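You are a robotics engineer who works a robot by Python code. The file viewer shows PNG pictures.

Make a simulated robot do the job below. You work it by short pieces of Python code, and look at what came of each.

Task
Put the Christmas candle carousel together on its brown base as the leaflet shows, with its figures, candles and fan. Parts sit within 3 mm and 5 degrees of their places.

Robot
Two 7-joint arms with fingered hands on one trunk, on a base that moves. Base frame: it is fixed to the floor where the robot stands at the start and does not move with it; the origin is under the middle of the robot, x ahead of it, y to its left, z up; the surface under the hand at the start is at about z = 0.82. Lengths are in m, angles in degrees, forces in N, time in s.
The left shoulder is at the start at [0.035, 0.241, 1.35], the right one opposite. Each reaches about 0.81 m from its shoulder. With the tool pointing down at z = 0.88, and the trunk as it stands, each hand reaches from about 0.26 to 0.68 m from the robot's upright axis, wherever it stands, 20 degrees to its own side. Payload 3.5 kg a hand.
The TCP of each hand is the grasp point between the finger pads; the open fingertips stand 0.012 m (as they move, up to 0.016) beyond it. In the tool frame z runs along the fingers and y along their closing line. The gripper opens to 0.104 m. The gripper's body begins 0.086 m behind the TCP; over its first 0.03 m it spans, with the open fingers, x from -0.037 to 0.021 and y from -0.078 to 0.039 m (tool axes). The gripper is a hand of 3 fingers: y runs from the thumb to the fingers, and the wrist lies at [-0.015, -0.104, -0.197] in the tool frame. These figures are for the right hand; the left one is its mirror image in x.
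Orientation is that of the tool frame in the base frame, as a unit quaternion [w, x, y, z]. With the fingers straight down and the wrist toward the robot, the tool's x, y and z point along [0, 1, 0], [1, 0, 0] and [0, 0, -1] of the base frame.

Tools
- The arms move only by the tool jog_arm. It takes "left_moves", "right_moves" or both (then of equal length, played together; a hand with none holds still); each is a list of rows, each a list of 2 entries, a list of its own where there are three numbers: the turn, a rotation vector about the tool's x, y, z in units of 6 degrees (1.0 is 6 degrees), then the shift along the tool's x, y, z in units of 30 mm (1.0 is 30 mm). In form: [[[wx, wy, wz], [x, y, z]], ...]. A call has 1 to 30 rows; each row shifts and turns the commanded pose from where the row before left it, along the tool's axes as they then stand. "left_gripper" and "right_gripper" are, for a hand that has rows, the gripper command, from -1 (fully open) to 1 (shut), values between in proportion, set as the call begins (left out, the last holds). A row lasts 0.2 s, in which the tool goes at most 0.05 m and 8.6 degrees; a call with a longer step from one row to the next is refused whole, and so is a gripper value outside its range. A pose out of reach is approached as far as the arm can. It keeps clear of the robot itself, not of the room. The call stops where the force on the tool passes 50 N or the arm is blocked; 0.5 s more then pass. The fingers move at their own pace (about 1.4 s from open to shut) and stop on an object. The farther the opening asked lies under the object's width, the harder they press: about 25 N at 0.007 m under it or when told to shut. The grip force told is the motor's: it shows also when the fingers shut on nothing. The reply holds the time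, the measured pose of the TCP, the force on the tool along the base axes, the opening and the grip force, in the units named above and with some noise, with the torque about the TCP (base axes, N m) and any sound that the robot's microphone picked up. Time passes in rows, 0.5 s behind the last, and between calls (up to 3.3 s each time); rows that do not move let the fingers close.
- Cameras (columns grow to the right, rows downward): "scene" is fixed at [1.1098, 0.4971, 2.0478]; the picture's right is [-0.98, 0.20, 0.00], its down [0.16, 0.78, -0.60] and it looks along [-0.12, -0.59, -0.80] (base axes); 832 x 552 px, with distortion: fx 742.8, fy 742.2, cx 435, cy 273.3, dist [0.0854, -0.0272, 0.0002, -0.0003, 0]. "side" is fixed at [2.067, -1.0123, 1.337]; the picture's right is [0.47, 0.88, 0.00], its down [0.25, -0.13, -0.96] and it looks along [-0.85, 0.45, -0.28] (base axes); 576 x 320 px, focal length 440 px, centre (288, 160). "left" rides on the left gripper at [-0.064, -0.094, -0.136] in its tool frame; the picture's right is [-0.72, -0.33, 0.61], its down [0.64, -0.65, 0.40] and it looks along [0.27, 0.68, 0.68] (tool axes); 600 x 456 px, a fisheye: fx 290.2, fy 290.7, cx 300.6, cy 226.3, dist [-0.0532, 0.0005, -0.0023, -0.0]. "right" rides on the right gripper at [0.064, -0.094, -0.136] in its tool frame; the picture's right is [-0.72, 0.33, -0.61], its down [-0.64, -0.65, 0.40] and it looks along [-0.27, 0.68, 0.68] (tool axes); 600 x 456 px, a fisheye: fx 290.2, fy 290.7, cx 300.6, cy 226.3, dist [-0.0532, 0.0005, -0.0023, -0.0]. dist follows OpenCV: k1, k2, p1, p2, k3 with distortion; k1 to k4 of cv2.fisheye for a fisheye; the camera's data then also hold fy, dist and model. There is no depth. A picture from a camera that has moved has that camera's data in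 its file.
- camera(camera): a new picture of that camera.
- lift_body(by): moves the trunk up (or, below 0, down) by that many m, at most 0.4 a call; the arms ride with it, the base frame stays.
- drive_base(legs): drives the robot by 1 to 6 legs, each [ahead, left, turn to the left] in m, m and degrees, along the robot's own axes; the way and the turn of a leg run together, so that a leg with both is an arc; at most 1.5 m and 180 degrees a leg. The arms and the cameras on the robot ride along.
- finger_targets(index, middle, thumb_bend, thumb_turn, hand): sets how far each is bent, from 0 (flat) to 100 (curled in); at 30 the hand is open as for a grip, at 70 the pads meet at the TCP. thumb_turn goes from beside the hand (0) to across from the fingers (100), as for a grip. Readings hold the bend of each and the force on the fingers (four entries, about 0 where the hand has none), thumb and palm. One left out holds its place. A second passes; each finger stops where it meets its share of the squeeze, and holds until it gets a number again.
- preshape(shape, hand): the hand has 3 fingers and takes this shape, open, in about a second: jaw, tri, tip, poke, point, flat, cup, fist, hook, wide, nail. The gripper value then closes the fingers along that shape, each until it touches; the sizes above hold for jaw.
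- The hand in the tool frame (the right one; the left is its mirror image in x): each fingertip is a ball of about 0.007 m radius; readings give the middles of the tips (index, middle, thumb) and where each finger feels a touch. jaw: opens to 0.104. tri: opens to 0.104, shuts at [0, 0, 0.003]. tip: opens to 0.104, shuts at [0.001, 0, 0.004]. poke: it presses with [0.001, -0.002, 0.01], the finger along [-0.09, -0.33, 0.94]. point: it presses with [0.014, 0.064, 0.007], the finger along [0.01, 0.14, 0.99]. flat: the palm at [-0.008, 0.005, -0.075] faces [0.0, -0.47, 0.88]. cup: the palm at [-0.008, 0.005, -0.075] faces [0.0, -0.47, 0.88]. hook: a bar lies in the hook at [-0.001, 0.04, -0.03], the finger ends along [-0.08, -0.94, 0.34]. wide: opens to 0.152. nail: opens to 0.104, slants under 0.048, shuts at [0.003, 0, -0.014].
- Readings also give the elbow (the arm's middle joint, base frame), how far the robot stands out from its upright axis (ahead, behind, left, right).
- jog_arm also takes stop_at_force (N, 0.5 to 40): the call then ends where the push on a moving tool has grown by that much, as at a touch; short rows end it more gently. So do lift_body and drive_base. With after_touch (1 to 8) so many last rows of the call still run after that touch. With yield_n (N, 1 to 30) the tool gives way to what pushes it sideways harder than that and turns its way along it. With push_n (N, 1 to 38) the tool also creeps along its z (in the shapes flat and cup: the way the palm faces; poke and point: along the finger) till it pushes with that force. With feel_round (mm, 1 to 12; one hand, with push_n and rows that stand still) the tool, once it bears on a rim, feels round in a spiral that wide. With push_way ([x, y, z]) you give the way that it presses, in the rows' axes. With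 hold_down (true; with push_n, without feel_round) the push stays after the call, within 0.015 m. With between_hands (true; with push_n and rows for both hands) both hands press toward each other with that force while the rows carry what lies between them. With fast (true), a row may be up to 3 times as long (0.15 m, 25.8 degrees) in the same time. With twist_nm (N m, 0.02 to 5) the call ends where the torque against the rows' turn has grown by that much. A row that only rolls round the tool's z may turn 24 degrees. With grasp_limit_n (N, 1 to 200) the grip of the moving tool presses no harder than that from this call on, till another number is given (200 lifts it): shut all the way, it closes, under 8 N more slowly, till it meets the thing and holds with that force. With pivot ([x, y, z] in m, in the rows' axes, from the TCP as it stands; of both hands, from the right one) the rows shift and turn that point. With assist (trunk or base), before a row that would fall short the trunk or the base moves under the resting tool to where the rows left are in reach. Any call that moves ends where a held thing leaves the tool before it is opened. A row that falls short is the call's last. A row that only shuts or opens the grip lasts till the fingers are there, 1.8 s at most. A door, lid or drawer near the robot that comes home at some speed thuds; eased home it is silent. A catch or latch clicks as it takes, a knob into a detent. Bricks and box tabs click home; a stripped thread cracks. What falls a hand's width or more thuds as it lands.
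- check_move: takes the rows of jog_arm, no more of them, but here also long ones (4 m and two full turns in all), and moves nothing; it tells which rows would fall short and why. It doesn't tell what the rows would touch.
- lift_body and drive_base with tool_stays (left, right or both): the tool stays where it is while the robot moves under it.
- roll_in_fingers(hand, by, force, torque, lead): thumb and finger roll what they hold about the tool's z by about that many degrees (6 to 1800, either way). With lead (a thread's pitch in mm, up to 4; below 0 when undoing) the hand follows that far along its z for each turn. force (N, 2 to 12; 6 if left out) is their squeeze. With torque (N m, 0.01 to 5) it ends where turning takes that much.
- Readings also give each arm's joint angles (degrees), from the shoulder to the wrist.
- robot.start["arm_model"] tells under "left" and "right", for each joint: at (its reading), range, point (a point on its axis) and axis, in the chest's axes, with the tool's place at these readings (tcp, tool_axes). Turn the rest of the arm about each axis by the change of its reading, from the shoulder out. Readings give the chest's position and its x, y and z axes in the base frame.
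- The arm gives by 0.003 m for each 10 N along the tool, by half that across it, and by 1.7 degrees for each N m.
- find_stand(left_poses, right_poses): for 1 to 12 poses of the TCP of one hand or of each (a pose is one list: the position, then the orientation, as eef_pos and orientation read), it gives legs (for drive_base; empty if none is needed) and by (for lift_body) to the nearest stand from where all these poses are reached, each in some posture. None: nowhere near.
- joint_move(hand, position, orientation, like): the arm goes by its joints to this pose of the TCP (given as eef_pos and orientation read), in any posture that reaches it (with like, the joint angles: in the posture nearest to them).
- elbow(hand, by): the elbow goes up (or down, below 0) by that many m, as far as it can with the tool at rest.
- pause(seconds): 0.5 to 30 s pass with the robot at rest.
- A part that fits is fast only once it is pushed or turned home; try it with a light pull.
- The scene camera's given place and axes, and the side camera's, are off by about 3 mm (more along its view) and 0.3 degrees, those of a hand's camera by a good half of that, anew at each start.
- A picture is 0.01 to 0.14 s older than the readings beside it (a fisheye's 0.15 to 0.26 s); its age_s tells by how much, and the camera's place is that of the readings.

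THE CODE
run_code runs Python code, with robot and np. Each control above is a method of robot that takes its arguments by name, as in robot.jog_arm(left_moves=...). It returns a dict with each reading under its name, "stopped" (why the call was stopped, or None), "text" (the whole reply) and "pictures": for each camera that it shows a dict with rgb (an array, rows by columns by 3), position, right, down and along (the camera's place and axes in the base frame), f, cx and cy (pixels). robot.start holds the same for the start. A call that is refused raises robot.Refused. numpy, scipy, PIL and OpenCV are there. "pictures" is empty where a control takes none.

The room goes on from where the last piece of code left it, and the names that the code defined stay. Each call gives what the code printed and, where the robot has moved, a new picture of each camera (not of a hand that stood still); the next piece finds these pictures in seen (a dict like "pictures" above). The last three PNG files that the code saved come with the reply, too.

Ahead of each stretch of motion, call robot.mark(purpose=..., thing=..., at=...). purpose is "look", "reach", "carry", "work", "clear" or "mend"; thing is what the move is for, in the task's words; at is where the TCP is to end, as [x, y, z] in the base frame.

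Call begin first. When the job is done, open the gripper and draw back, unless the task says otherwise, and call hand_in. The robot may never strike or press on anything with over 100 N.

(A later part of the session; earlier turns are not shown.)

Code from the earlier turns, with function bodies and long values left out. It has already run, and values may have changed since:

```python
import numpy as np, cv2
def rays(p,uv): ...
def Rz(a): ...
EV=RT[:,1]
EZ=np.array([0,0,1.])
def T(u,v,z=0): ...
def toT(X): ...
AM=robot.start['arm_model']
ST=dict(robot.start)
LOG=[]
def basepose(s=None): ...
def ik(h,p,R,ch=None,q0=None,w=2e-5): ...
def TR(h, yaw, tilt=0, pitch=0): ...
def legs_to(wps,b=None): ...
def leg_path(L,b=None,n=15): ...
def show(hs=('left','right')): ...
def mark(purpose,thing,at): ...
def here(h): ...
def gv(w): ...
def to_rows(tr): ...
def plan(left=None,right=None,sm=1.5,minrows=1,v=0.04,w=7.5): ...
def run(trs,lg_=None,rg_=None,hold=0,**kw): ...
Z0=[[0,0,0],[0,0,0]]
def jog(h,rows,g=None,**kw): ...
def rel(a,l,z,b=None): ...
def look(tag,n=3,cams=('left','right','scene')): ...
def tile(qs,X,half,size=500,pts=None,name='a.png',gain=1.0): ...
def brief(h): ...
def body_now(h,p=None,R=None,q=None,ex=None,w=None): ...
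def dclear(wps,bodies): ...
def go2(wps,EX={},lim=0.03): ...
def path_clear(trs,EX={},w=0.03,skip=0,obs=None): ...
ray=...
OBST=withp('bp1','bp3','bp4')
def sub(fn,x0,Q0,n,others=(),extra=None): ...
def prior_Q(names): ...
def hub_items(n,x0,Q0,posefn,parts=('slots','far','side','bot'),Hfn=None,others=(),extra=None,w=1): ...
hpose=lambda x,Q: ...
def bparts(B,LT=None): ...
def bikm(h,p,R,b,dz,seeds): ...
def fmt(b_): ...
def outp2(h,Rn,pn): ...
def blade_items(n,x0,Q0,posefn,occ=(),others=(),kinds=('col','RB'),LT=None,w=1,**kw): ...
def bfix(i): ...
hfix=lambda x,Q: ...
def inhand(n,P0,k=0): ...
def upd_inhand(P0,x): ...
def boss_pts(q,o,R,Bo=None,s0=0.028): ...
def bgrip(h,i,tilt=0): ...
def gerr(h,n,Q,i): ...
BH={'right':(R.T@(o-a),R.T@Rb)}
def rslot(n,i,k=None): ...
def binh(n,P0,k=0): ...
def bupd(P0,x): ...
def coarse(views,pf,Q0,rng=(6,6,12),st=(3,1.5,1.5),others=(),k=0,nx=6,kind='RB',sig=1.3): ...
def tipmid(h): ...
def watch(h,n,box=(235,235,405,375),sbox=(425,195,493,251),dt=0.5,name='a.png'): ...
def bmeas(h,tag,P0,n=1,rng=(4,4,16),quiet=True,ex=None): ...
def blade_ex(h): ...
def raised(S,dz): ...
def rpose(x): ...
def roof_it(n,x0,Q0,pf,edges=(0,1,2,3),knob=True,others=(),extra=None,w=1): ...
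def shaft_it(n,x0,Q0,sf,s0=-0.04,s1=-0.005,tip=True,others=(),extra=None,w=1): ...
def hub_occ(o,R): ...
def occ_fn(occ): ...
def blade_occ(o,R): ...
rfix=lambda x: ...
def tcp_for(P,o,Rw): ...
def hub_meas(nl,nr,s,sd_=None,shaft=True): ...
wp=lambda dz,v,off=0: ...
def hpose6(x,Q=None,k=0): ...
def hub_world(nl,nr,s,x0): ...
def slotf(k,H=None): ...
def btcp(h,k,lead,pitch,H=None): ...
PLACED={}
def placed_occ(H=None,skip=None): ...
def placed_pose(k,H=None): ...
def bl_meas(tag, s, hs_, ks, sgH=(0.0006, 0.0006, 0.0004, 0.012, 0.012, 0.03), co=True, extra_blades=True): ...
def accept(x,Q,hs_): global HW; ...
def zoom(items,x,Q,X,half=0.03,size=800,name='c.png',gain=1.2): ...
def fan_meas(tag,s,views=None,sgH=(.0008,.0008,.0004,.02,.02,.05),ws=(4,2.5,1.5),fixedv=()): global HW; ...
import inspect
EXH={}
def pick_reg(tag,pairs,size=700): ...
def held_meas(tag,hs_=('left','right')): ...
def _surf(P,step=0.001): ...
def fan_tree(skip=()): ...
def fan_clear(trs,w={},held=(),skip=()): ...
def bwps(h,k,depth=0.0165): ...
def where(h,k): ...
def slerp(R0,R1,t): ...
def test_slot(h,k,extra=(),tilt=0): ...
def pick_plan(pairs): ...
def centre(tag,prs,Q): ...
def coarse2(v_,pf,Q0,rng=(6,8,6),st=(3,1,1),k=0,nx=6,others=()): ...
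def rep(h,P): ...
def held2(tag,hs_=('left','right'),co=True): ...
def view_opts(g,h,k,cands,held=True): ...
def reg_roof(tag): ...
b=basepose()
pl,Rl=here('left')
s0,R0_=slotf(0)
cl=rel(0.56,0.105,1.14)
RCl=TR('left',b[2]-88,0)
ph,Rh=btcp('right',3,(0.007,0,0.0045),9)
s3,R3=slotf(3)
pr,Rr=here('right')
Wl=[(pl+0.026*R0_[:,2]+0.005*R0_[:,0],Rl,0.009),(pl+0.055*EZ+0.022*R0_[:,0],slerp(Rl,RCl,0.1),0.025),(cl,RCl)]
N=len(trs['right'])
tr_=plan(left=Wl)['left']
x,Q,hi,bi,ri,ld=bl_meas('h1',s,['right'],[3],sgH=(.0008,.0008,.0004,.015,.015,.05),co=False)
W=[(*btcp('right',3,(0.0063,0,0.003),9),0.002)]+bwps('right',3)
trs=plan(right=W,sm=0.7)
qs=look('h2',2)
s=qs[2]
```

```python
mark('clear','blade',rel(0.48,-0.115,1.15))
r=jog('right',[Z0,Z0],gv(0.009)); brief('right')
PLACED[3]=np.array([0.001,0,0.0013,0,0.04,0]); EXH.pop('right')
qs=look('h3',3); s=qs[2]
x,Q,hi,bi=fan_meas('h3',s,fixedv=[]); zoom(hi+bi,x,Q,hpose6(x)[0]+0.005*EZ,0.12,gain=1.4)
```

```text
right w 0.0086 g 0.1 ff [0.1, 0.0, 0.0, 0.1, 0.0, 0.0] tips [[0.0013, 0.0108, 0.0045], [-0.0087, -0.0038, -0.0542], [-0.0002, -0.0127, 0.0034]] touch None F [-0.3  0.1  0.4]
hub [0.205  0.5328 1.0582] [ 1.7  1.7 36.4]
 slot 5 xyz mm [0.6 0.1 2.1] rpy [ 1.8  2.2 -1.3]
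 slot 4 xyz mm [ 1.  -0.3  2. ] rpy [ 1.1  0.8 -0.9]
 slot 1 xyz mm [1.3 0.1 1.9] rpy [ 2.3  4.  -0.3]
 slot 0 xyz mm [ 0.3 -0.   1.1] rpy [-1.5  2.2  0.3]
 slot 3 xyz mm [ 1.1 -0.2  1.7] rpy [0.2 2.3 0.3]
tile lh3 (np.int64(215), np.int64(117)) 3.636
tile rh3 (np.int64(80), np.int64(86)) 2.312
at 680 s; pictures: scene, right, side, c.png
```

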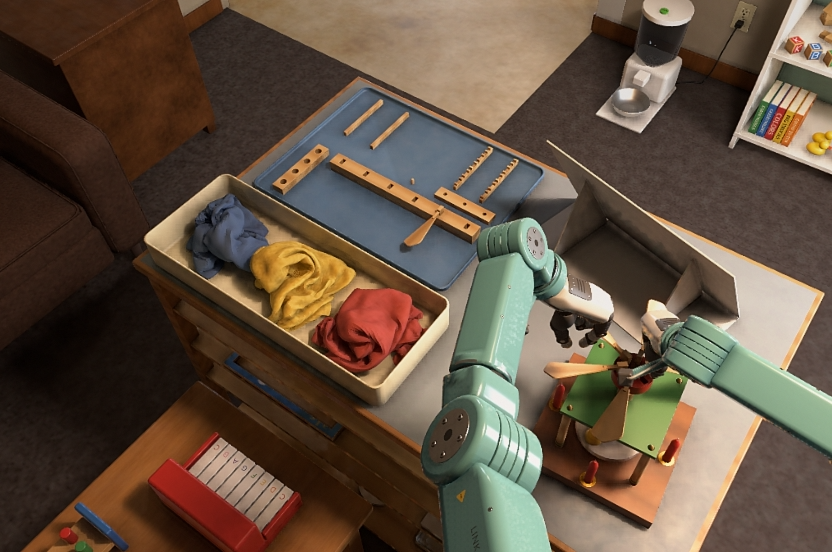

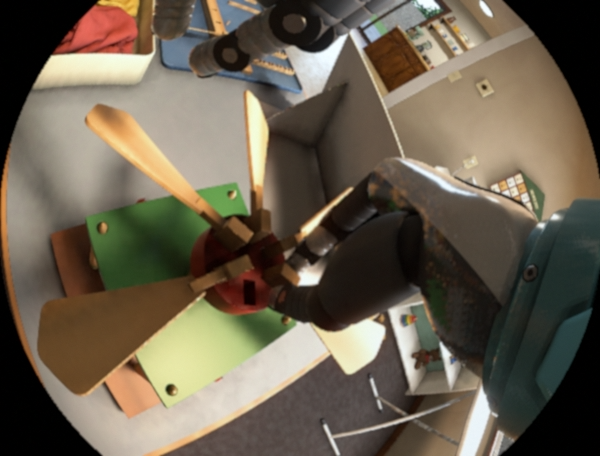

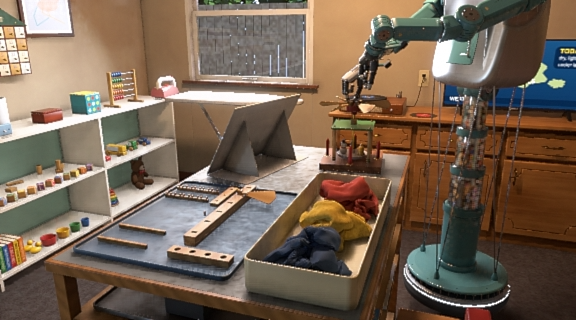

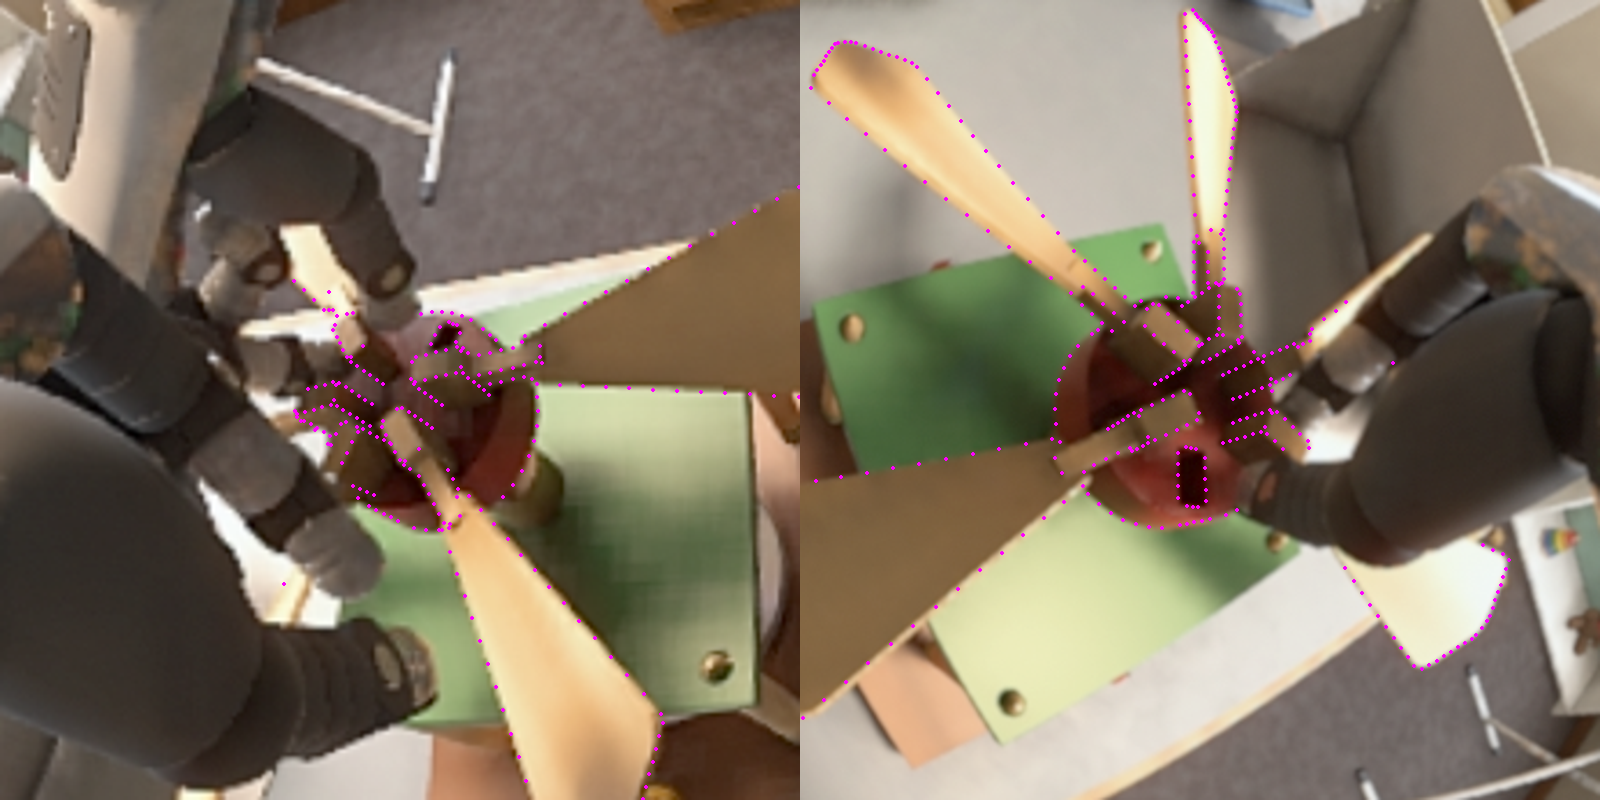

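```python
last=None
for l in LOG:
    if 'clock' in l and 484<l['clock']<540 and 'robot x, y, heading' in l:
        b_=basepose(l); key=[k for k in l if k.startswith('left') and 'pos' in k][0]; p_=np.array(l[key]); pr_=np.array(l[key.replace('left','right')])
        f=lambda p:np.r_[(Rz(-b_[2])@(toT(p)-np.r_[b_[:2],0]))].round(3).tolist()
        cur=(b_.round(2).tolist(),round(l['chest position'][2],2),f(p_),f(pr_))
        if last is None or cur[:2]!=last[:2] or np.abs(np.array(cur[2:])-np.array(last[2:])).max()>0.02: print(l['clock'],cur,np.round(l['left_joint angles']).astype(int))
        last=cur
pg,Rg=bgrip('right',4)
for bb in((0.66,-0.275,106),(0.70,-0.275,100),(0.72,-0.275,105),(0.76,-0.275,110),(0.80,-0.275,115),(0.68,-0.275,90),(0.74,-0.275,100)):
    print(bb,[fmt(bikm('right',pg,Rg,bb,dz,[[63,2,-50,32,79,-69,-77]])) for dz in(-0.04,-0.08,-0.12)])
```

```text
486.9 ([0.79, -0.42, 90.1], 1.27, [0.382, 0.17, 0.95], [0.382, -0.17, 0.951]) [ 57  63 -74 127  66 -47 -16]
488.5 ([0.98, -0.27, 89.9], 1.27, [0.375, 0.17, 0.95], [0.376, -0.17, 0.952]) [ 57  63 -74 127  66 -47 -16]
491.1 ([0.98, -0.27, 89.9], 1.27, [0.501, 0.084, 0.857], [0.375, -0.17, 0.951]) [ 58  31 -76  84  70 -43 -32]
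497.3 ([0.98, -0.27, 89.9], 1.27, [0.448, 0.156, 0.856], [0.375, -0.17, 0.951]) [ 54  48 -77  99  71 -40 -33]
501.3 ([0.98, -0.27, 89.9], 1.27, [0.359, 0.19, 0.96], [0.375, -0.17, 0.951]) [ 55  68 -71 130  70 -47 -19]
504.7 ([0.6, -0.28, 106.2], 1.27, [0.363, 0.189, 0.96], [0.376, -0.17, 0.952]) [ 55  68 -71 130  70 -48 -19]
507.3 ([0.6, -0.28, 106.2], 1.27, [0.363, 0.189, 0.961], [0.53, -0.222, 0.866]) [ 55  68 -71 130  70 -48 -19]
508.9 ([0.6, -0.28, 106.3], 1.27, [0.364, 0.189, 0.961], [0.53, -0.224, 0.866]) [ 55  68 -71 130  70 -48 -19]
511.5 ([0.6, -0.28, 106.2], 1.27, [0.363, 0.189, 0.961], [0.529, -0.222, 0.915]) [ 55  68 -71 130  70 -48 -19]
525.0 ([0.6, -0.28, 106.2], 1.27, [0.363, 0.189, 0.961], [0.4, -0.191, 0.96]) [ 55  68 -71 130  70 -47 -19]
527.9 ([0.6, -0.28, 106.2], 1.47, [0.364, 0.189, 1.156], [0.401, -0.191, 1.153]) [ 40  62 -56 124  72 -55 -26]
537.2 ([-0.32, 0.53, 0.7], 1.47, [0.363, 0.19, 1.156], [0.401, -0.19, 1.156]) [ 40  62 -56 125  72 -55 -26]
(0.66, -0.275, 106) ['48/6', '45/6', '41/6']
(0.7, -0.275, 100) ['36/2', '42/2', '42/6']
(0.72, -0.275, 105) ['43/2', '47/6', '43/6']
(0.76, -0.275, 110) ['46/2', '49/6', '44/6']
(0.8, -0.275, 115) ['48/2', '50/6', '46/6']
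(0.68, -0.275, 90) [' -- ', '24/2', '31/2']
(0.74, -0.275, 100) ['30/2', '36/2', '40/2']
at 680 s; pictures: none, as the robot has not moved
```

```python
seed=[[63,2,-50,32,79,-69,-77],[50,26,-44,81,77,-80,-50]]
for u in(0.55,0.6,0.66,0.72,0.78):
    print(u,' | '.join('%d: '%yw+' '.join(fmt(bikm('right',pg,Rg,(u,-0.275,yw),dz,seed)) for dz in(0.115,0.06,0.02,-0.02)) for yw in(95,105,115,125)))
print()
BHs=dict(BH)
for u,v in((0.1,1.03),(0.2,1.03),(0.3,1.03),(0.38,1.03),(0.45,1.03)):
    print((u,v),' | '.join('%d: '%yw+' '.join(fmt(bikm('right',*btcp('right',2,ld_,pt),(u,v,yw),0.115,[[35,5,-49,90,0,-80,50],[44,-1,-42,68,4,-73,44]])) for ld_,pt in(((0.006,0,0.004),9),((0.007,0,-0.016),1))) for yw in(-80,-90,-100,-110,-120)))
```

```text
0.55 95:  --   --   --   --  | 105:  --   --  22/4 44/4 | 115:  --  29/4 47/4 49/6 | 125:  --  46/4 54/6 49/6
0.6 95:  --   --   --   --  | 105:  --   --  27/4 46/4 | 115:  --  34/4 50/4 49/6 | 125: 17/4 50/4 57/6 57/6
0.66 95:  --   --   --   --  | 105:  --   --  25/4 45/4 | 115:  --  34/4 50/4 53/6 | 125: 23/4 52/4 58/6 58/6
0.72 95:  --   --   --   --  | 105:  --   --   --  40/4 | 115:  --  29/4 47/4 55/6 | 125: 17/4 50/4 62/6 59/6
0.78 95:  --   --   --   --  | 105:  --   --   --  26/4 | 115:  --   --  38/4 48/2 | 125:  --  44/4 58/4 60/6

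(0.1, 1.03) -80: 13/2  8/2 | -90:  3/2  0/2 | -100:  --   --  | -110:  --   --  | -120:  --   -- 
(0.2, 1.03) -80: 12/6 10/6 | -90: 17/2 15/2 | -100:  9/2  5/2 | -110:  0/2  --  | -120:  --   -- 
(0.3, 1.03) -80: 14/6 12/6 | -90: 18/6 16/6 | -100: 23/6 20/2 | -110: 13/2  9/2 | -120:  3/2  0/2
(0.38, 1.03) -80: 19/6 16/6 | -90: 21/6 19/6 | -100: 26/6 24/6 | -110: 24/2 20/2 | -120: 12/2  8/2
(0.45, 1.03) -80: 25/6 21/6 | -90: 26/6 24/6 | -100: 30/6 28/6 | -110: 31/2 28/2 | -120: 20/2 16/2
at 680 s; pictures: none, as the robot has not moved
```

```python
for u in(0.62,0.66,0.70,0.74):
    for v in(-0.27,-0.295):
        print((u,v),' | '.join('%d: '%yw+' '.join(fmt(bikm('right',pg,Rg,(u,v,yw),dz,seed)) for dz in(0.112,0.08)) for yw in(125,132,140,148)))
for u,v in((0.24,1.03),(0.27,1.03),(0.27,1.06),(0.29,1.02)):
    print((u,v),' | '.join('%d: '%yw+' '.join(fmt(bikm('right',*btcp('right',2,ld_,pt),(u,v,yw),0.112,[[35,5,-49,90,0,-80,50],[44,-1,-42,68,4,-73,44]])) for ld_,pt in(((0.006,0,0.004),9),((0.007,0,-0.016),1))) for yw in(-88,-93,-98,-103)))
# floor extents from the scene picture
def floor_pt(q,uv,z=0):
    d=ray(q,np.array(uv,float)) if 'ray' in globals() else None
    return toT(q['position']+d*(z-q['position'][2])/d[2])
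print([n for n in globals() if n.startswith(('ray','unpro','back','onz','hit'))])
```

```text
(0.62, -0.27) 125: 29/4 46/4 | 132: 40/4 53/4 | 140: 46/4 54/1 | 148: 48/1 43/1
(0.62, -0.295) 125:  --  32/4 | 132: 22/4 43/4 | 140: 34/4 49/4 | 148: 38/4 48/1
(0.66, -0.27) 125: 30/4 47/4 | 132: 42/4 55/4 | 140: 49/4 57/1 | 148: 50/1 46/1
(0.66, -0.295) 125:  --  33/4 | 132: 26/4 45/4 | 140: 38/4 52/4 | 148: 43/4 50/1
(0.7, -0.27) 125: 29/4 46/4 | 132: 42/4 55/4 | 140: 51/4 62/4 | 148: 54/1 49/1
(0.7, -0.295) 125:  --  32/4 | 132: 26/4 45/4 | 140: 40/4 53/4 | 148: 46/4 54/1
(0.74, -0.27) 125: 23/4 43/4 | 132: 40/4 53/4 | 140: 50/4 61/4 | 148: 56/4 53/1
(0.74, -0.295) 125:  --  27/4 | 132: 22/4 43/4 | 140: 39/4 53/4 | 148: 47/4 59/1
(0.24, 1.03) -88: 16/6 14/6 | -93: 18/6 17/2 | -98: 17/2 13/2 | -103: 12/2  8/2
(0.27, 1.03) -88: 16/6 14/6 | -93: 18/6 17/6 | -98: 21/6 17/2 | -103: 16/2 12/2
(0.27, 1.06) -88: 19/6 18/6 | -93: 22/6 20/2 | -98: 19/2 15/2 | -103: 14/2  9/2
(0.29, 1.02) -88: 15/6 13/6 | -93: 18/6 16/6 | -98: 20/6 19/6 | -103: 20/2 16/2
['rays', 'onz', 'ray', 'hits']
at 680 s; pictures: none, as the robot has not moved
```

```python
s=qs[2]
def fp(uv,z=0.0):
    d=np.array(rays(s,np.array([uv],float))).reshape(-1)[:3]; return toT(s['position']+d*(z-s['position'][2])/d[2]).round(2)
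for nm,uv in dict(shelf=(728,146),shelf2=(831,185),disp=(637,132),disp2=(596,112),disp3=(677,88),desk=(213,130),desk2=(110,190),sofa=(135,255)).items(): print(nm,fp(uv))
for z in(0.40,0.45): print('coffee',z,fp((198,380),z),fp((373,515),z),fp((20,551),z))
b1=(0.70,-0.283,142); print(bikm('right',pg,Rg,b1,0.112,seed)[0].round(),np.array(AM['right']['range']).tolist())
w=[(-0.40,0.60,-3),(-0.17,-0.38,85),b1]; P_=leg_path(legs_to(w),None,9); print(legs_to(w)); print(P_.round(2).tolist())
```

```text
shelf [ 0.44 -1.28  0.  ]
shelf2 [ 0.05 -1.29  0.  ]
disp [ 0.77 -1.15  0.  ]
disp2 [ 0.96 -1.16  0.  ]
disp3 [ 0.75 -1.49  0.  ]
desk [ 2.17 -0.18  0.  ]
desk2 [2.24 0.28 0.  ]
sofa [1.92 0.43 0.  ]
coffee 0.4 [1.14 0.76 0.4 ] [0.57 0.78 0.4 ] [1.14 1.26 0.4 ]
coffee 0.45 [1.11 0.77 0.45] [0.56 0.79 0.45] [1.11 1.26 0.45]
[  2.  40.  -6.  50.  96. -49. -92.] [[-66.0, 170.0], [-23.0, 147.0], [-147.0, 147.0], [2.0, 144.0], [-164.0, 164.0], [-115.0, 115.0], [-172.0, 172.0]]
[[-0.0588, -0.4813, 51.0], [-0.5189, -0.9845, 88.0], [-0.2689, -0.872, 57.0]]
[[-0.13, 0.98, -54.0], [-0.18, 0.95, -47.62], [-0.23, 0.91, -41.25], [-0.27, 0.87, -34.88], [-0.31, 0.82, -28.5], [-0.34, 0.77, -22.12], [-0.37, 0.72, -15.75], [-0.39, 0.66, -9.38], [-0.4, 0.6, -3.0], [-0.4, 0.6, -3.0], [-0.46, 0.47, 8.0], [-0.49, 0.34, 19.0], [-0.5, 0.2, 30.0], [-0.48, 0.06, 41.0], [-0.44, -0.07, 52.0], [-0.37, -0.19, 63.0], [-0.28, -0.29, 74.0], [-0.17, -0.38, 85.0], [-0.17, -0.38, 85.0], [-0.06, -0.42, 92.12], [0.05, -0.44, 99.25], [0.16, -0.45, 106.38], [0.28, -0.44, 113.5], [0.39, -0.42, 120.62], [0.5, -0.39, 127.75], [0.6, -0.34, 134.88], [0.7, -0.28, 142.0]]
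at 680 s; pictures: none, as the robot has not moved
```

```python
b=basepose(); pr,Rr=here('right'); s3,R3=slotf(3); cr=rel(0.42,-0.28,1.15); RCr=TR('right',b[2]+40,0)
trs=plan(right=[(pr+0.026*R3[:,2]+0.005*R3[:,0],Rr,0.009),(pr+0.055*EZ+0.022*R3[:,0],slerp(Rr,RCr,0.1),0.025),(cr,RCr)])
path_clear(trs,EXH,w=0.009); fan_clear(trs,w={'right':0.008})
mark('clear','blade',cr)
r=run(trs); show()
OBST['fan']=(np.array([0.204,0.532]),0.14,1.085)
bod={h:body_now(h) for h in('left','right')}; print(dclear(w,bod))
```

```text
right ik 0.0000 margin 22 j2 [ 37  67 -48 112  71 -52  -2] hub:2 hub:5 hub:13 hub:21 hub:34 hub:54 hub:72 hub:97 hub:127 hub:159 hub:193 hub:229 roof:258 roof:270
hands 0.048
right fan -3 -1 0 6 19 38 47 59 74 94 122 154 184 197
right miss mm [0.4 0.2 1. ] deg [-0.3 -0.1 -0. ]
t 682.8 stop None base [ -0.128   0.982 -54.   ] chest z 1.4636
left [0.2874 0.5925 1.1421] y [-0.786 -0.618  0.003] z [-0.006  0.002 -1.   ] w 0.0096 g 0.1 F [ 0.1 -0.6 -0.3] q [ 65   8 -42  35  76 -81 -76]
right [-0.1071  0.4778  1.151 ] y [ 0.97  -0.242  0.003] z [ 0.002 -0.005 -1.   ] w 0.0083 g 0.1 F [-0.1 -0.  -0.1] q [ 34  66 -44 113  70 -53  -3]
{'base': 0.019, 'lcar': 0.046, 'rleaf': 0.055}
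at 683 s; pictures: scene, right, side
```

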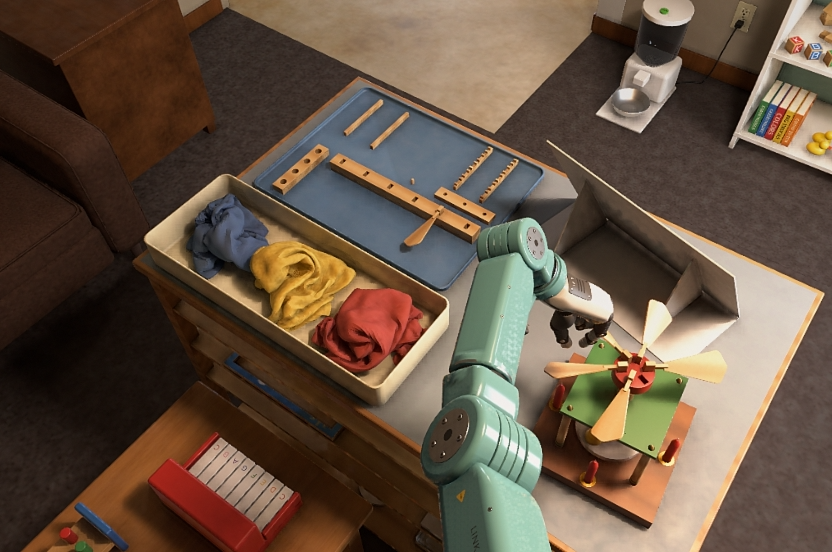

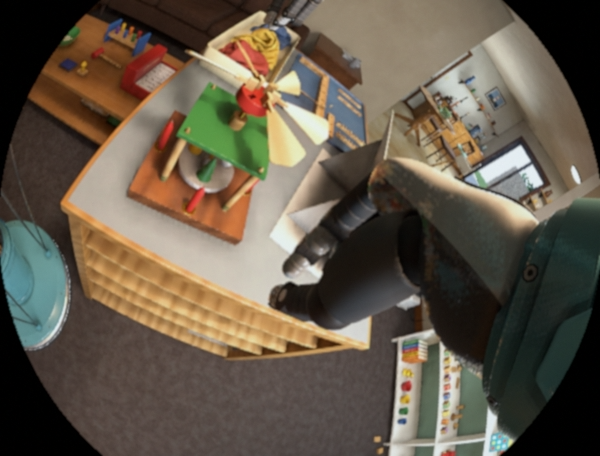

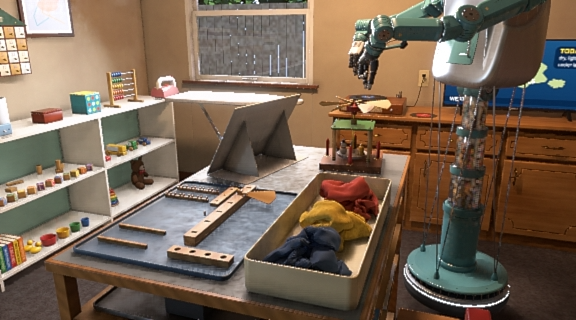

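```python
mark('reach','blade',pg)
r=go2([(-0.40,0.60,-3),(-0.17,-0.38,85),(0.70,-0.295,143)],EXH); show(); b=basepose()
x_=bikm('right',pg,Rg,b,0.112,seed); print(fmt(x_),x_ and x_[0].round())
```

```text
{'base': 0.019, 'lcar': 0.046, 'rleaf': 0.057}
{'cut short': 'leg 2, 3'}
base [  0.676  -0.317 142.7  ]
t 695.8 stop None base [  0.676  -0.317 142.7  ] chest z 1.4643
left [ 0.1638 -0.0545  1.1421] y [0.582 0.813 0.004] z [ 0.006  0.001 -1.   ] w 0.0096 g 0.2 F [1.1 0.  0.6] q [ 65   8 -42  35  76 -81 -76]
right [0.507  0.1678 1.1504] y [-0.999 -0.039  0.004] z [-0.004  0.001 -1.   ] w 0.0083 g 0.0 F [-0.8 -0.5  0.3] q [ 34  66 -44 112  70 -53  -2]
28/4 [  12.   41.   -7.   30.  101.  -55. -106.]
at 696 s; pictures: scene, right, left, side
```

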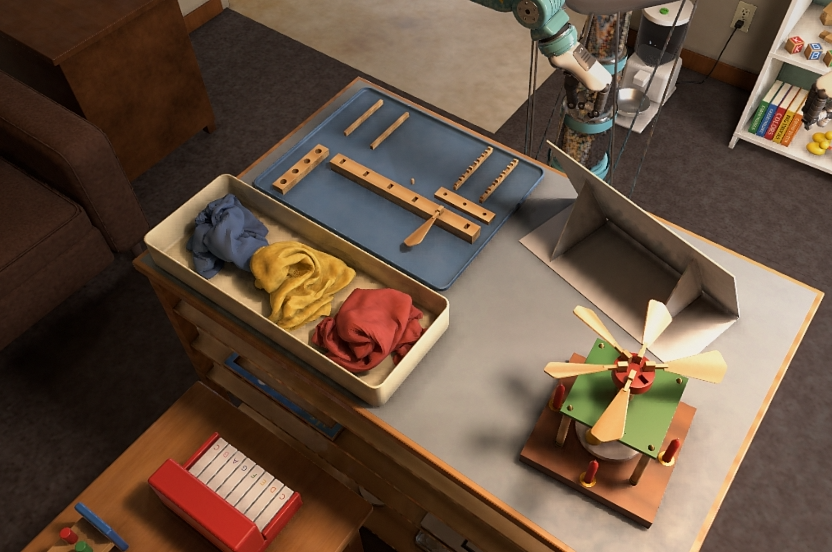

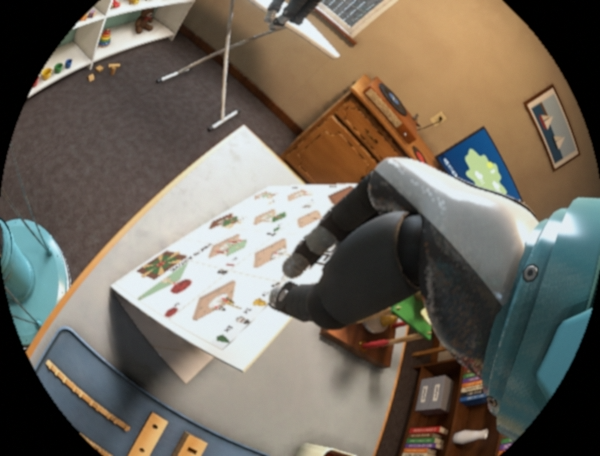

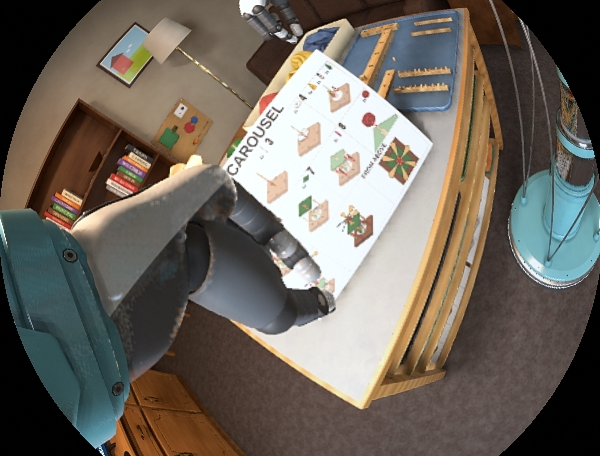

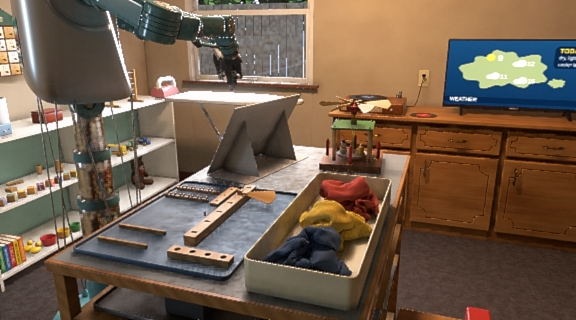

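```python
pg,Rg=bgrip('right',4); pg=pg+0.0008*EZ
trs=plan(right=[(T(0.68,0.235,1.135),Rg),(pg+0.06*EZ-0.008*EV,Rg),(pg+0.025*EZ,Rg,0.02),(pg,Rg,0.008)],sm=2.5); path_clear(trs,w=0.02,obs={'fan':OBST['fan']}); print(len(trs['right']))
print(robot.check_move(right_moves=to_rows(trs['right']))['text'][:300])
```

```text
right ik 0.0000 margin 18 j5 [  21   48  -53   26  146  -47 -114] leaf:62 leaf:59 leaf:53 leaf:48 leaf:56 leaf:79 leaf:96 leaf:106 leaf:110 leaf:121 leaf:133 table:123 table:94 table:73 table:59 table:50 table:43 table:38 table:36
hands 0.325
19
every row is in reach
right fingertips at the last pose, as now bent (base frame): [[0.879, -0.544, 0.864], [0.896, -0.549, 0.916], [0.896, -0.56, 0.865]]
at 696 s; pictures: scene, side
```

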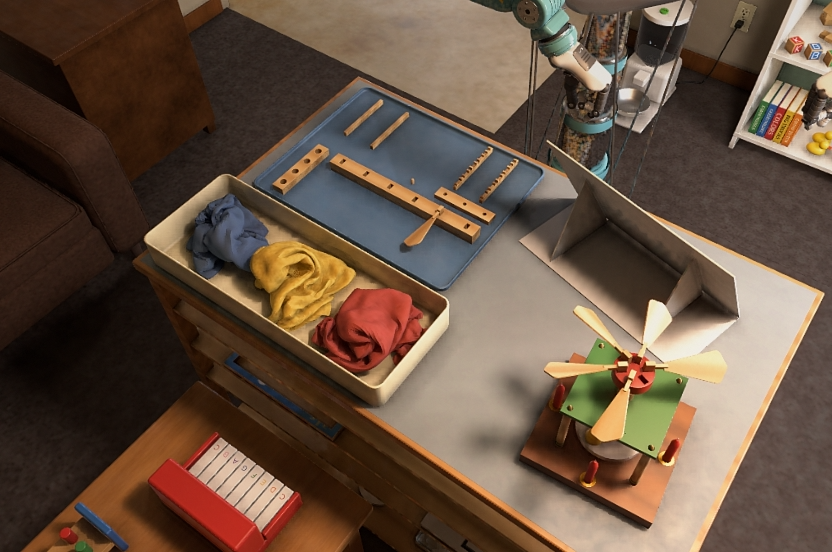

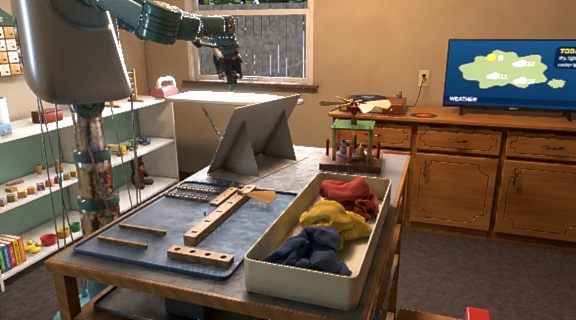

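```python
r=run(trs,rg_=gv(0.019),hold=2); show(); brief('right')
prs=[('right',4)]
Q,E=pick_reg('pd',prs); print(E)
```

```text
right miss mm [ 1.  -1.4  0.1] deg [0. 0. 0.]
t 699.8 stop None base [  0.676  -0.317 142.7  ] chest z 1.4646
left [ 0.1637 -0.0548  1.142 ] y [0.582 0.813 0.004] z [ 0.006  0.001 -1.   ] w 0.0096 g 0.1 F [-0.6  0.8  0.8] q [ 65   8 -42  35  76 -81 -76]
right [0.7332 0.2911 0.8678] y [-1. -0.  0.] z [ 0.  0. -1.] w 0.0188 g 0.2 F [ 0.1 -0.4 -0.8] q [  19   47  -46   28  138  -48 -111]
right w 0.0188 g 0.2 ff [0.0, 0.0, 0.1, 0.0, 0.1, 0.0] tips [[0.0009, 0.016, 0.0039], [-0.0078, -0.0035, -0.0473], [0.0008, -0.0168, 0.0023]] touch None F [0.1 0.1 0.1]
jfit ['18/24', '34/37']
  rpd [-1.2  0.3  0.7] [ 0.02 -0.   -0.  ] sd [0.1 0.3 0.3]
right pinch in blade mm [ 2.9  0.8 -2.1] axis [0.001 1.    0.01 ]
tile rpd (np.int64(221), np.int64(213)) 5.469
{'right': array([-0.0016, -0.0005,  0.0024])}
at 700 s; pictures: scene, right, side, a.png
```

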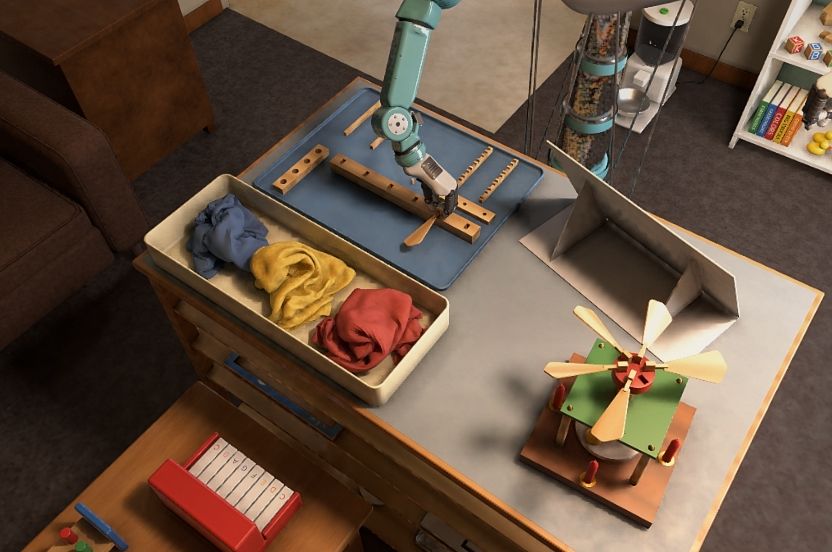

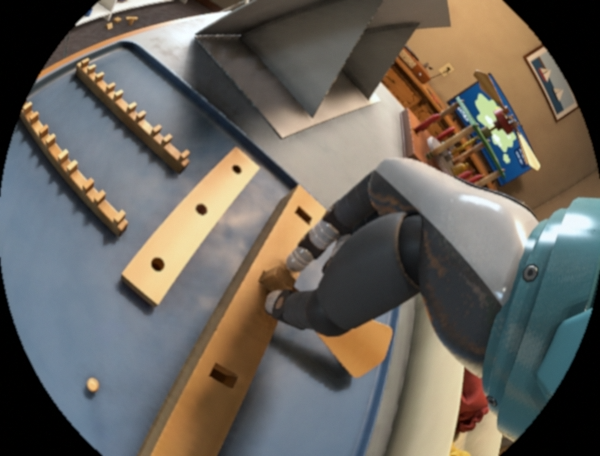

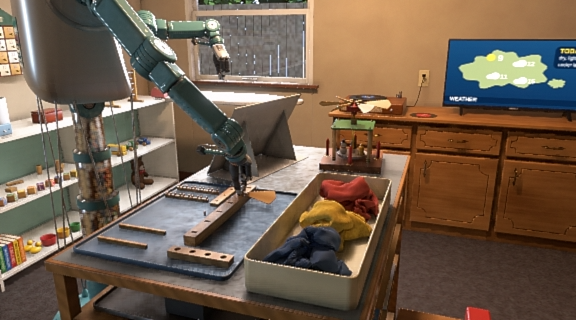

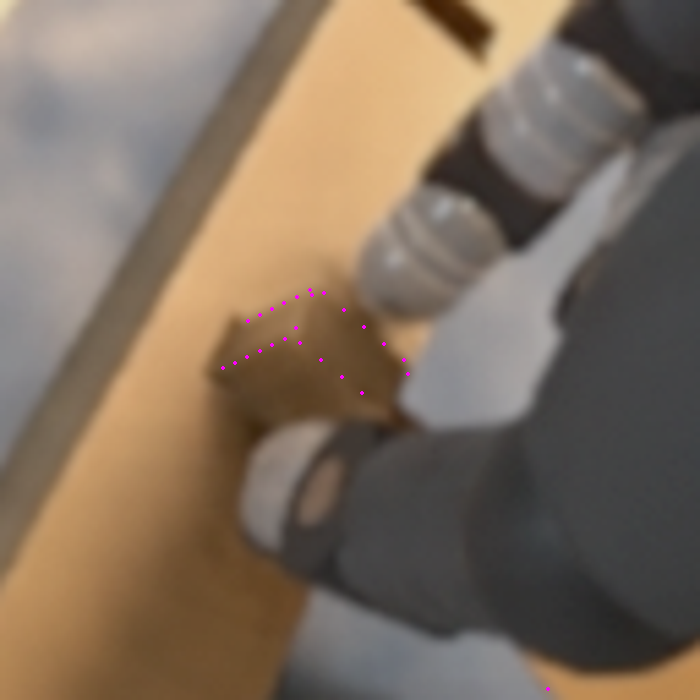

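```python
W=centre('pd',prs,Q); W['right']=[(W['right'][0][0]+0.0003*EZ+0.0004*EV,)+W['right'][0][1:]]
r=run(plan(**W,sm=0.5))
r=jog('right',[Z0],1.0,grasp_limit_n=5); brief('right'); print(ST['clock'])
```

```text
right [ 0.9  0.7 -2. ]
right miss mm [ 1.6 -2.6 -1.5] deg [ 0.1 -0.   0.1]
right w 0.0013 g 5.1 ff [5.3, 0.0, 0.0, 0.1, 4.9, 0.0] tips [[0.0011, 0.0076, 0.0054], [-0.0083, -0.004, -0.0506], [0.0001, -0.01, 0.0029]] touch [[0.0015, 0.0038, 0.0036], None, [-0.0003, -0.0042, 0.0022]] F [-0.   0.1  0.5]
701.9
at 702 s; pictures: scene, right, side
```

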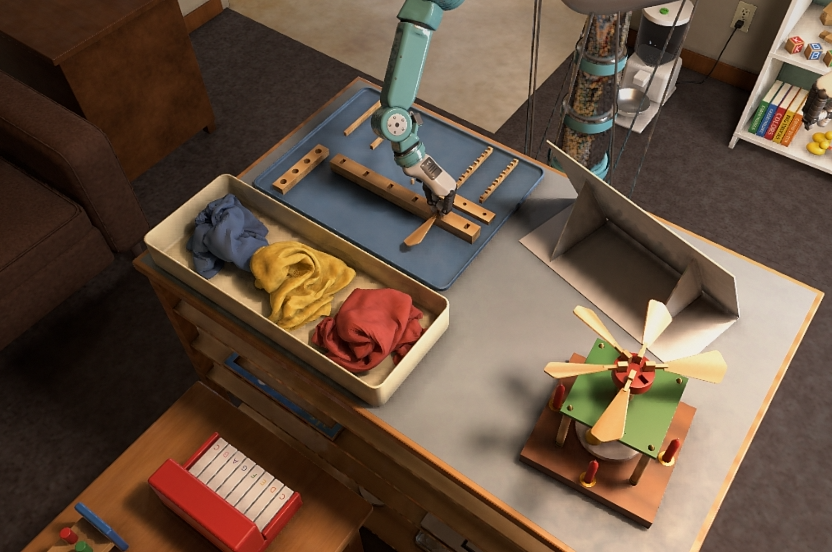

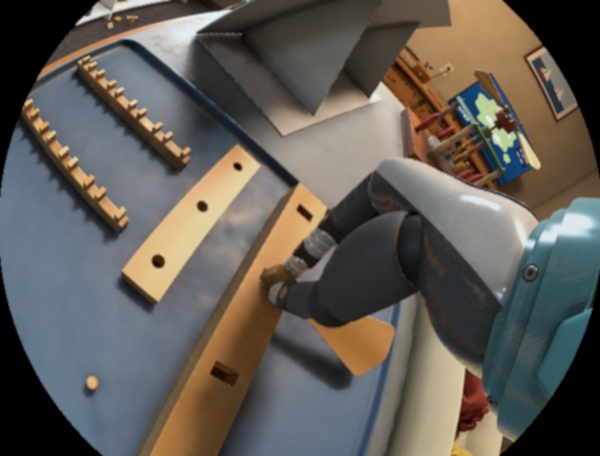

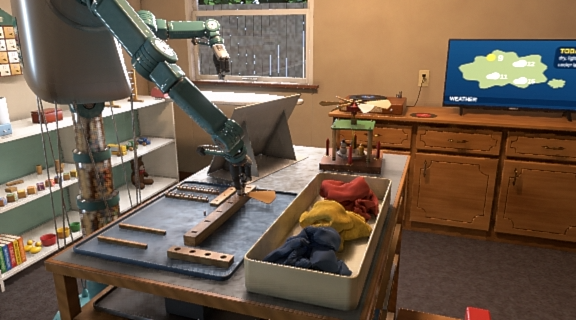

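```python
b=basepose(); a,R=here('right'); EXH['right']=blade_ex('right'); cr=rel(0.40,-0.31,1.165); RCr=TR('right',b[2]+30,0)
trs=plan(right=[(a+0.02*EZ,R,0.005),(a+0.05*EZ,R,0.015),(a+0.1*EZ-0.01*EV,R,0.028),(T(0.69,0.24,1.16),R,0.036),(cr,RCr,0.032)],sm=2.0); path_clear(trs,EXH,w=0.004,obs={'fan':OBST['fan']}); print(len(trs['right']))
mark('carry','blade',btcp('right',2,(0.007,0,-0.0145),2)[0])
r=run(trs,hold=2); show(); brief('right')
qs=look('i1',2); PP=held2('i1',('right',))
```

```text
right ik 0.0000 margin 10 j2 [-43 137  -1 120 150  10 -38] table:13 table:14 table:17 table:22 table:27 table:34 table:45 bin:58 bin:62 bin:72 bin:92 bin:118 leaf:130 leaf:128 leaf:132 leaf:129 leaf:108 leaf:83 leaf:61 leaf:49 leaf:50 leaf:53
hands 0.362
22
right miss mm [ 1.   1.7 -0.9] deg [-0.3  0.1  0.2]
t 707.2 stop None base [  0.676  -0.317 142.7  ] chest z 1.4637
left [ 0.1638 -0.0548  1.142 ] y [0.582 0.813 0.004] z [ 0.006  0.001 -1.   ] w 0.0096 g 0.2 F [ 0.   0.  -0.1] q [ 65   8 -42  35  76 -81 -75]
right [0.5466 0.174  1.1641] y [-0.992  0.123  0.002] z [-0.003 -0.005 -1.   ] w 0.0009 g 5.0 F [ 0.5  0.7 -0.4] q [-43 139  -3 120 135  11 -21]
right w 0.0009 g 5.0 ff [5.2, 0.1, 0.0, 0.0, 5.2, 0.0] tips [[0.0011, 0.0076, 0.0054], [-0.0081, -0.0029, -0.0567], [0.0001, -0.01, 0.0029]] touch [[0.0009, 0.0034, 0.0052], None, [-0.0003, -0.0049, 0.0027]] F [-0.2 -0.1 -0.6]
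coarse2 40.7 (np.float64(-3.0), np.float64(3.0), np.float64(0.0))
jfit ['30/42', '42/42', '53/58', '43/45']
  li1 [-0.4  0.4 -0.1] [ 0.02 -0.02 -0.07] sd [1.1 0.9 0.9]
  ri1 [ 0.4 -0.4  0.1] [-0.02 -0.02  0.01] sd [1.1 0.9 0.9]
  x [-0.0002 -0.0011  0.0002 -0.0368  0.048   0.0136] sd [0.0001 0.0002 0.0003 0.0052 0.0023 0.0021]
right rpy [-2.7  4.1  0.9] pinch pt [-0.2 -1.4  3.7] front foot [-0.7 -2.7 31.8]
tile li1 (np.int64(246), np.int64(-13)) 5.854
tile ri1 (np.int64(213), np.int64(209)) 2.286
at 707 s; pictures: scene, right, side, a.png
```

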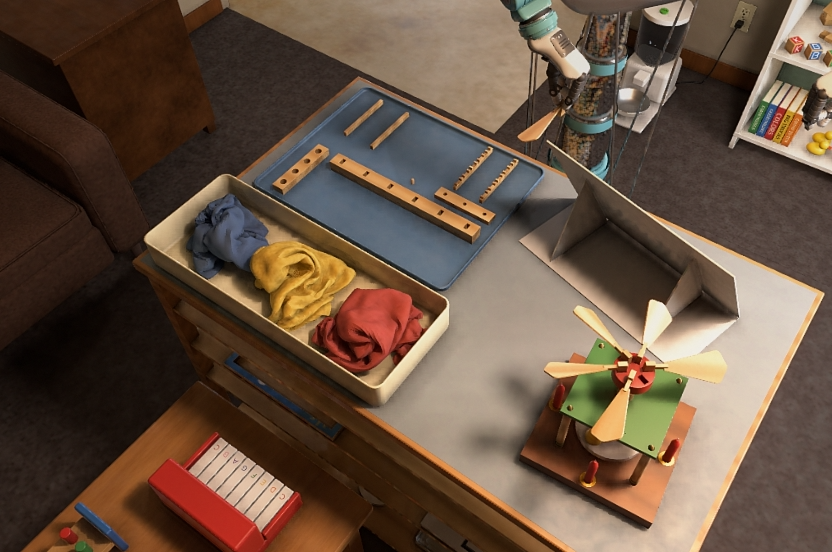

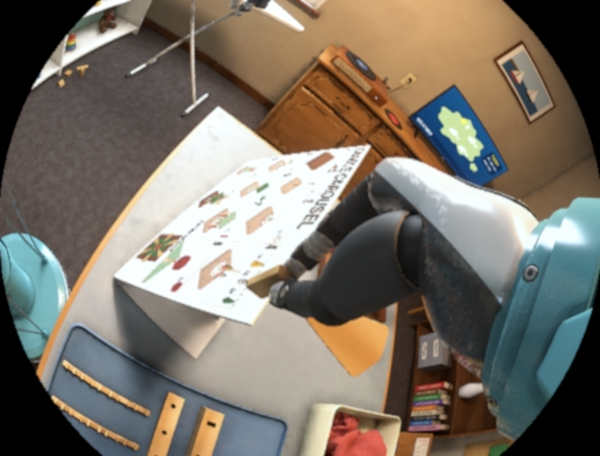

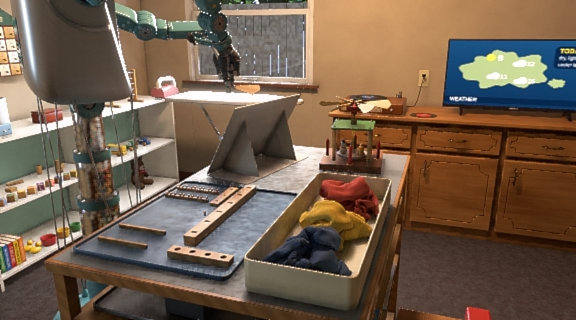

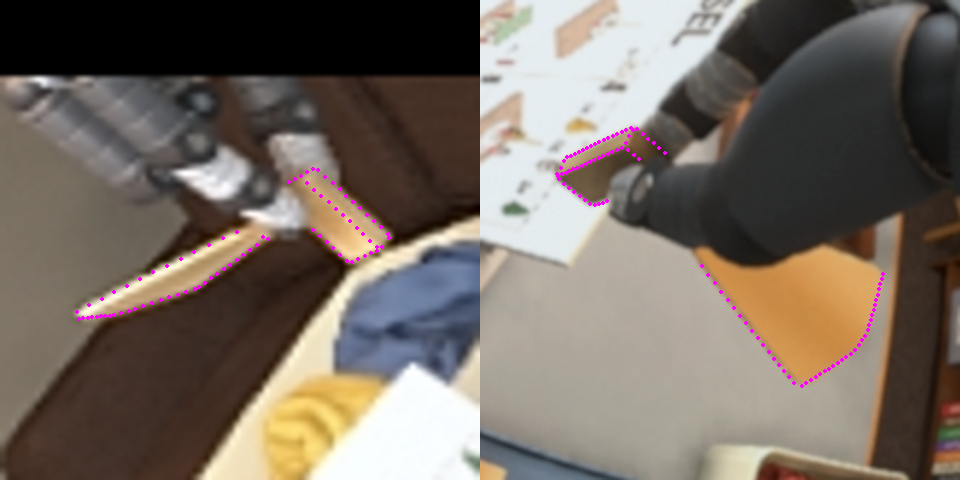

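```python
BH.update(PP); EXH['right']=blade_ex('right'); b=basepose(); print(toT(np.array(ST['right_elbow'])).round(3),{k:v for k,v in ST.items() if 'stands' in k or 'out' in k})
def as_now(p,R,bs):
    Rd=Rz(b[2]-bs[2]); return T(b[0],b[1])+Rd@(p-T(bs[0],bs[1])),Rd@R
bs=(0.255,1.05,-93); s2,R2=slotf(2); ph,Rh=btcp('right',2,(0.007,0,0.0045),9)
W=[(*as_now(ph+0.04*EZ+0.014*R2[:,0],Rh,bs),),(*as_now(ph,Rh,bs),0.015),(*as_now(*btcp('right',2,(0.007,0,-0.016),2),bs),0.01)]
trs=plan(right=W); q=np.array(ST['right_joint angles'])
for i,(p,R) in enumerate(trs['right']):
    q,e=ik('right',p,R,None,q)
    if i%3==0 or i==len(trs['right'])-1: print(i,q.round(),round(e,4))
print(robot.check_move(right_moves=to_rows(trs['right']))['text'][:700])
bod={h:body_now(h,ex=EXH.get(h)) for h in('left','right')}
for w in([(-0.17,-0.38,85),(-0.41,0.58,0),bs],[(-0.17,-0.40,85),(-0.42,0.60,-3),bs]): print(dclear(w,bod),legs_to(w))
```

```text
[0.788 0.155 1.606] {'stands out': [0.623, 0.24, 0.339, 0.514], "left joints allow a turn about the tool's z of": [0.0, -170.0], "right joints allow a turn about the tool's z of": [10.0, -100.0]}
0 [-43. 139.  -3. 120. 135.  11. -21.] 0.0
3 [-53. 147.   8. 121. 164.  25. -29.] 0.0245
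6 [-66. 147.  21. 115. 164.  33. -15.] 0.0959
9 [-66. 147.  25. 113. 164.  28.  -3.] 0.1623
12 [-66. 147.  24. 113. 164.  26.  -4.] 0.1865
14 [-66. 147.  23. 113. 164.  26.  -6.] 0.1998
right hand would fall short: row 2, 3, 4, 5, 6, 7, 8, 9, 12, 13 (row 2: joint 2, 5 at its end (1 is at the shoulder); short by 0.005 m and 1.0 degrees; another posture of the arm reaches the last pose; with assist the robot looks for a place from which the rows are in reach)
right fingertips at the last pose, as now bent (base frame): [[0.4, -0.403, 1.069], [0.4, -0.417, 1.131], [0.396, -0.421, 1.071]]
{'base': 0.026, 'lcar': 0.046, 'rleaf': 0.046} [[0.2966, 0.8341, -57.7], [0.5178, 0.9551, -85.0], [0.1307, 0.9017, -93.0]]
{'base': 0.029, 'lcar': 0.046, 'rleaf': 0.046} [[0.2775, 0.8426, -57.7], [0.5167, 1.0156, -88.0], [0.1302, 0.8916, -90.0]]
at 707 s; pictures: scene, side
```

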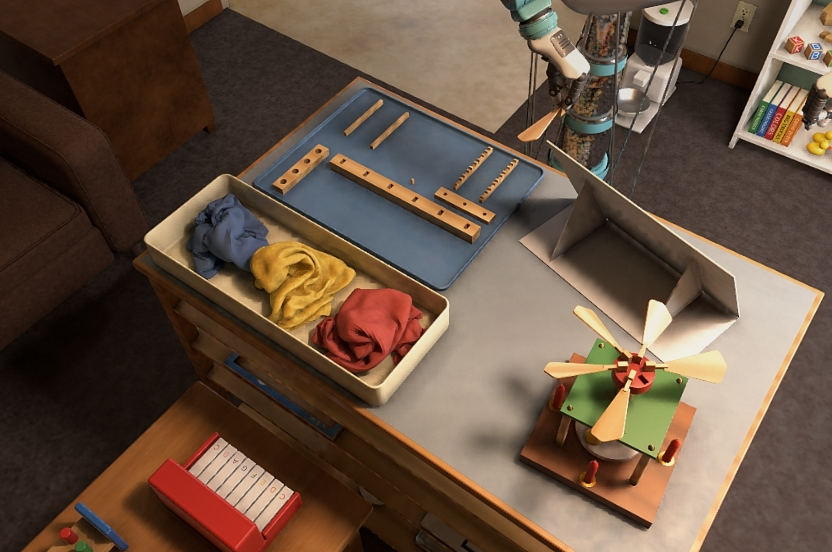

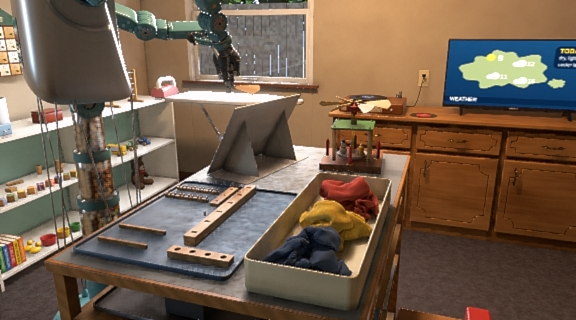

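```python
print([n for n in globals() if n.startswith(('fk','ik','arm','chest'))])
import dis
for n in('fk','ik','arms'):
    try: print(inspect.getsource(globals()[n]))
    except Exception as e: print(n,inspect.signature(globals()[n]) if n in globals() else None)
print([ (l['clock'],np.round(l['right_joint angles']).astype(int).tolist()) for l in LOG[-8:] if 'right_joint angles' in l])
```

```text
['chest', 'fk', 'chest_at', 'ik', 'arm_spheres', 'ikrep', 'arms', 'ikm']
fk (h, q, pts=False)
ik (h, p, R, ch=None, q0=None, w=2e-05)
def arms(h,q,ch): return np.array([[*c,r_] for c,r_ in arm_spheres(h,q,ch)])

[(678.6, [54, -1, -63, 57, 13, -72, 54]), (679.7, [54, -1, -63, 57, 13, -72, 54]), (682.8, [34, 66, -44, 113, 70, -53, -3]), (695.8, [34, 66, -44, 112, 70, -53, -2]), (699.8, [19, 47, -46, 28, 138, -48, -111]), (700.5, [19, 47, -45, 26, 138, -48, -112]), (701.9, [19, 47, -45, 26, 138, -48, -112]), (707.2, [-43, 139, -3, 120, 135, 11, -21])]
at 707 s; pictures: none, as the robot has not moved
```

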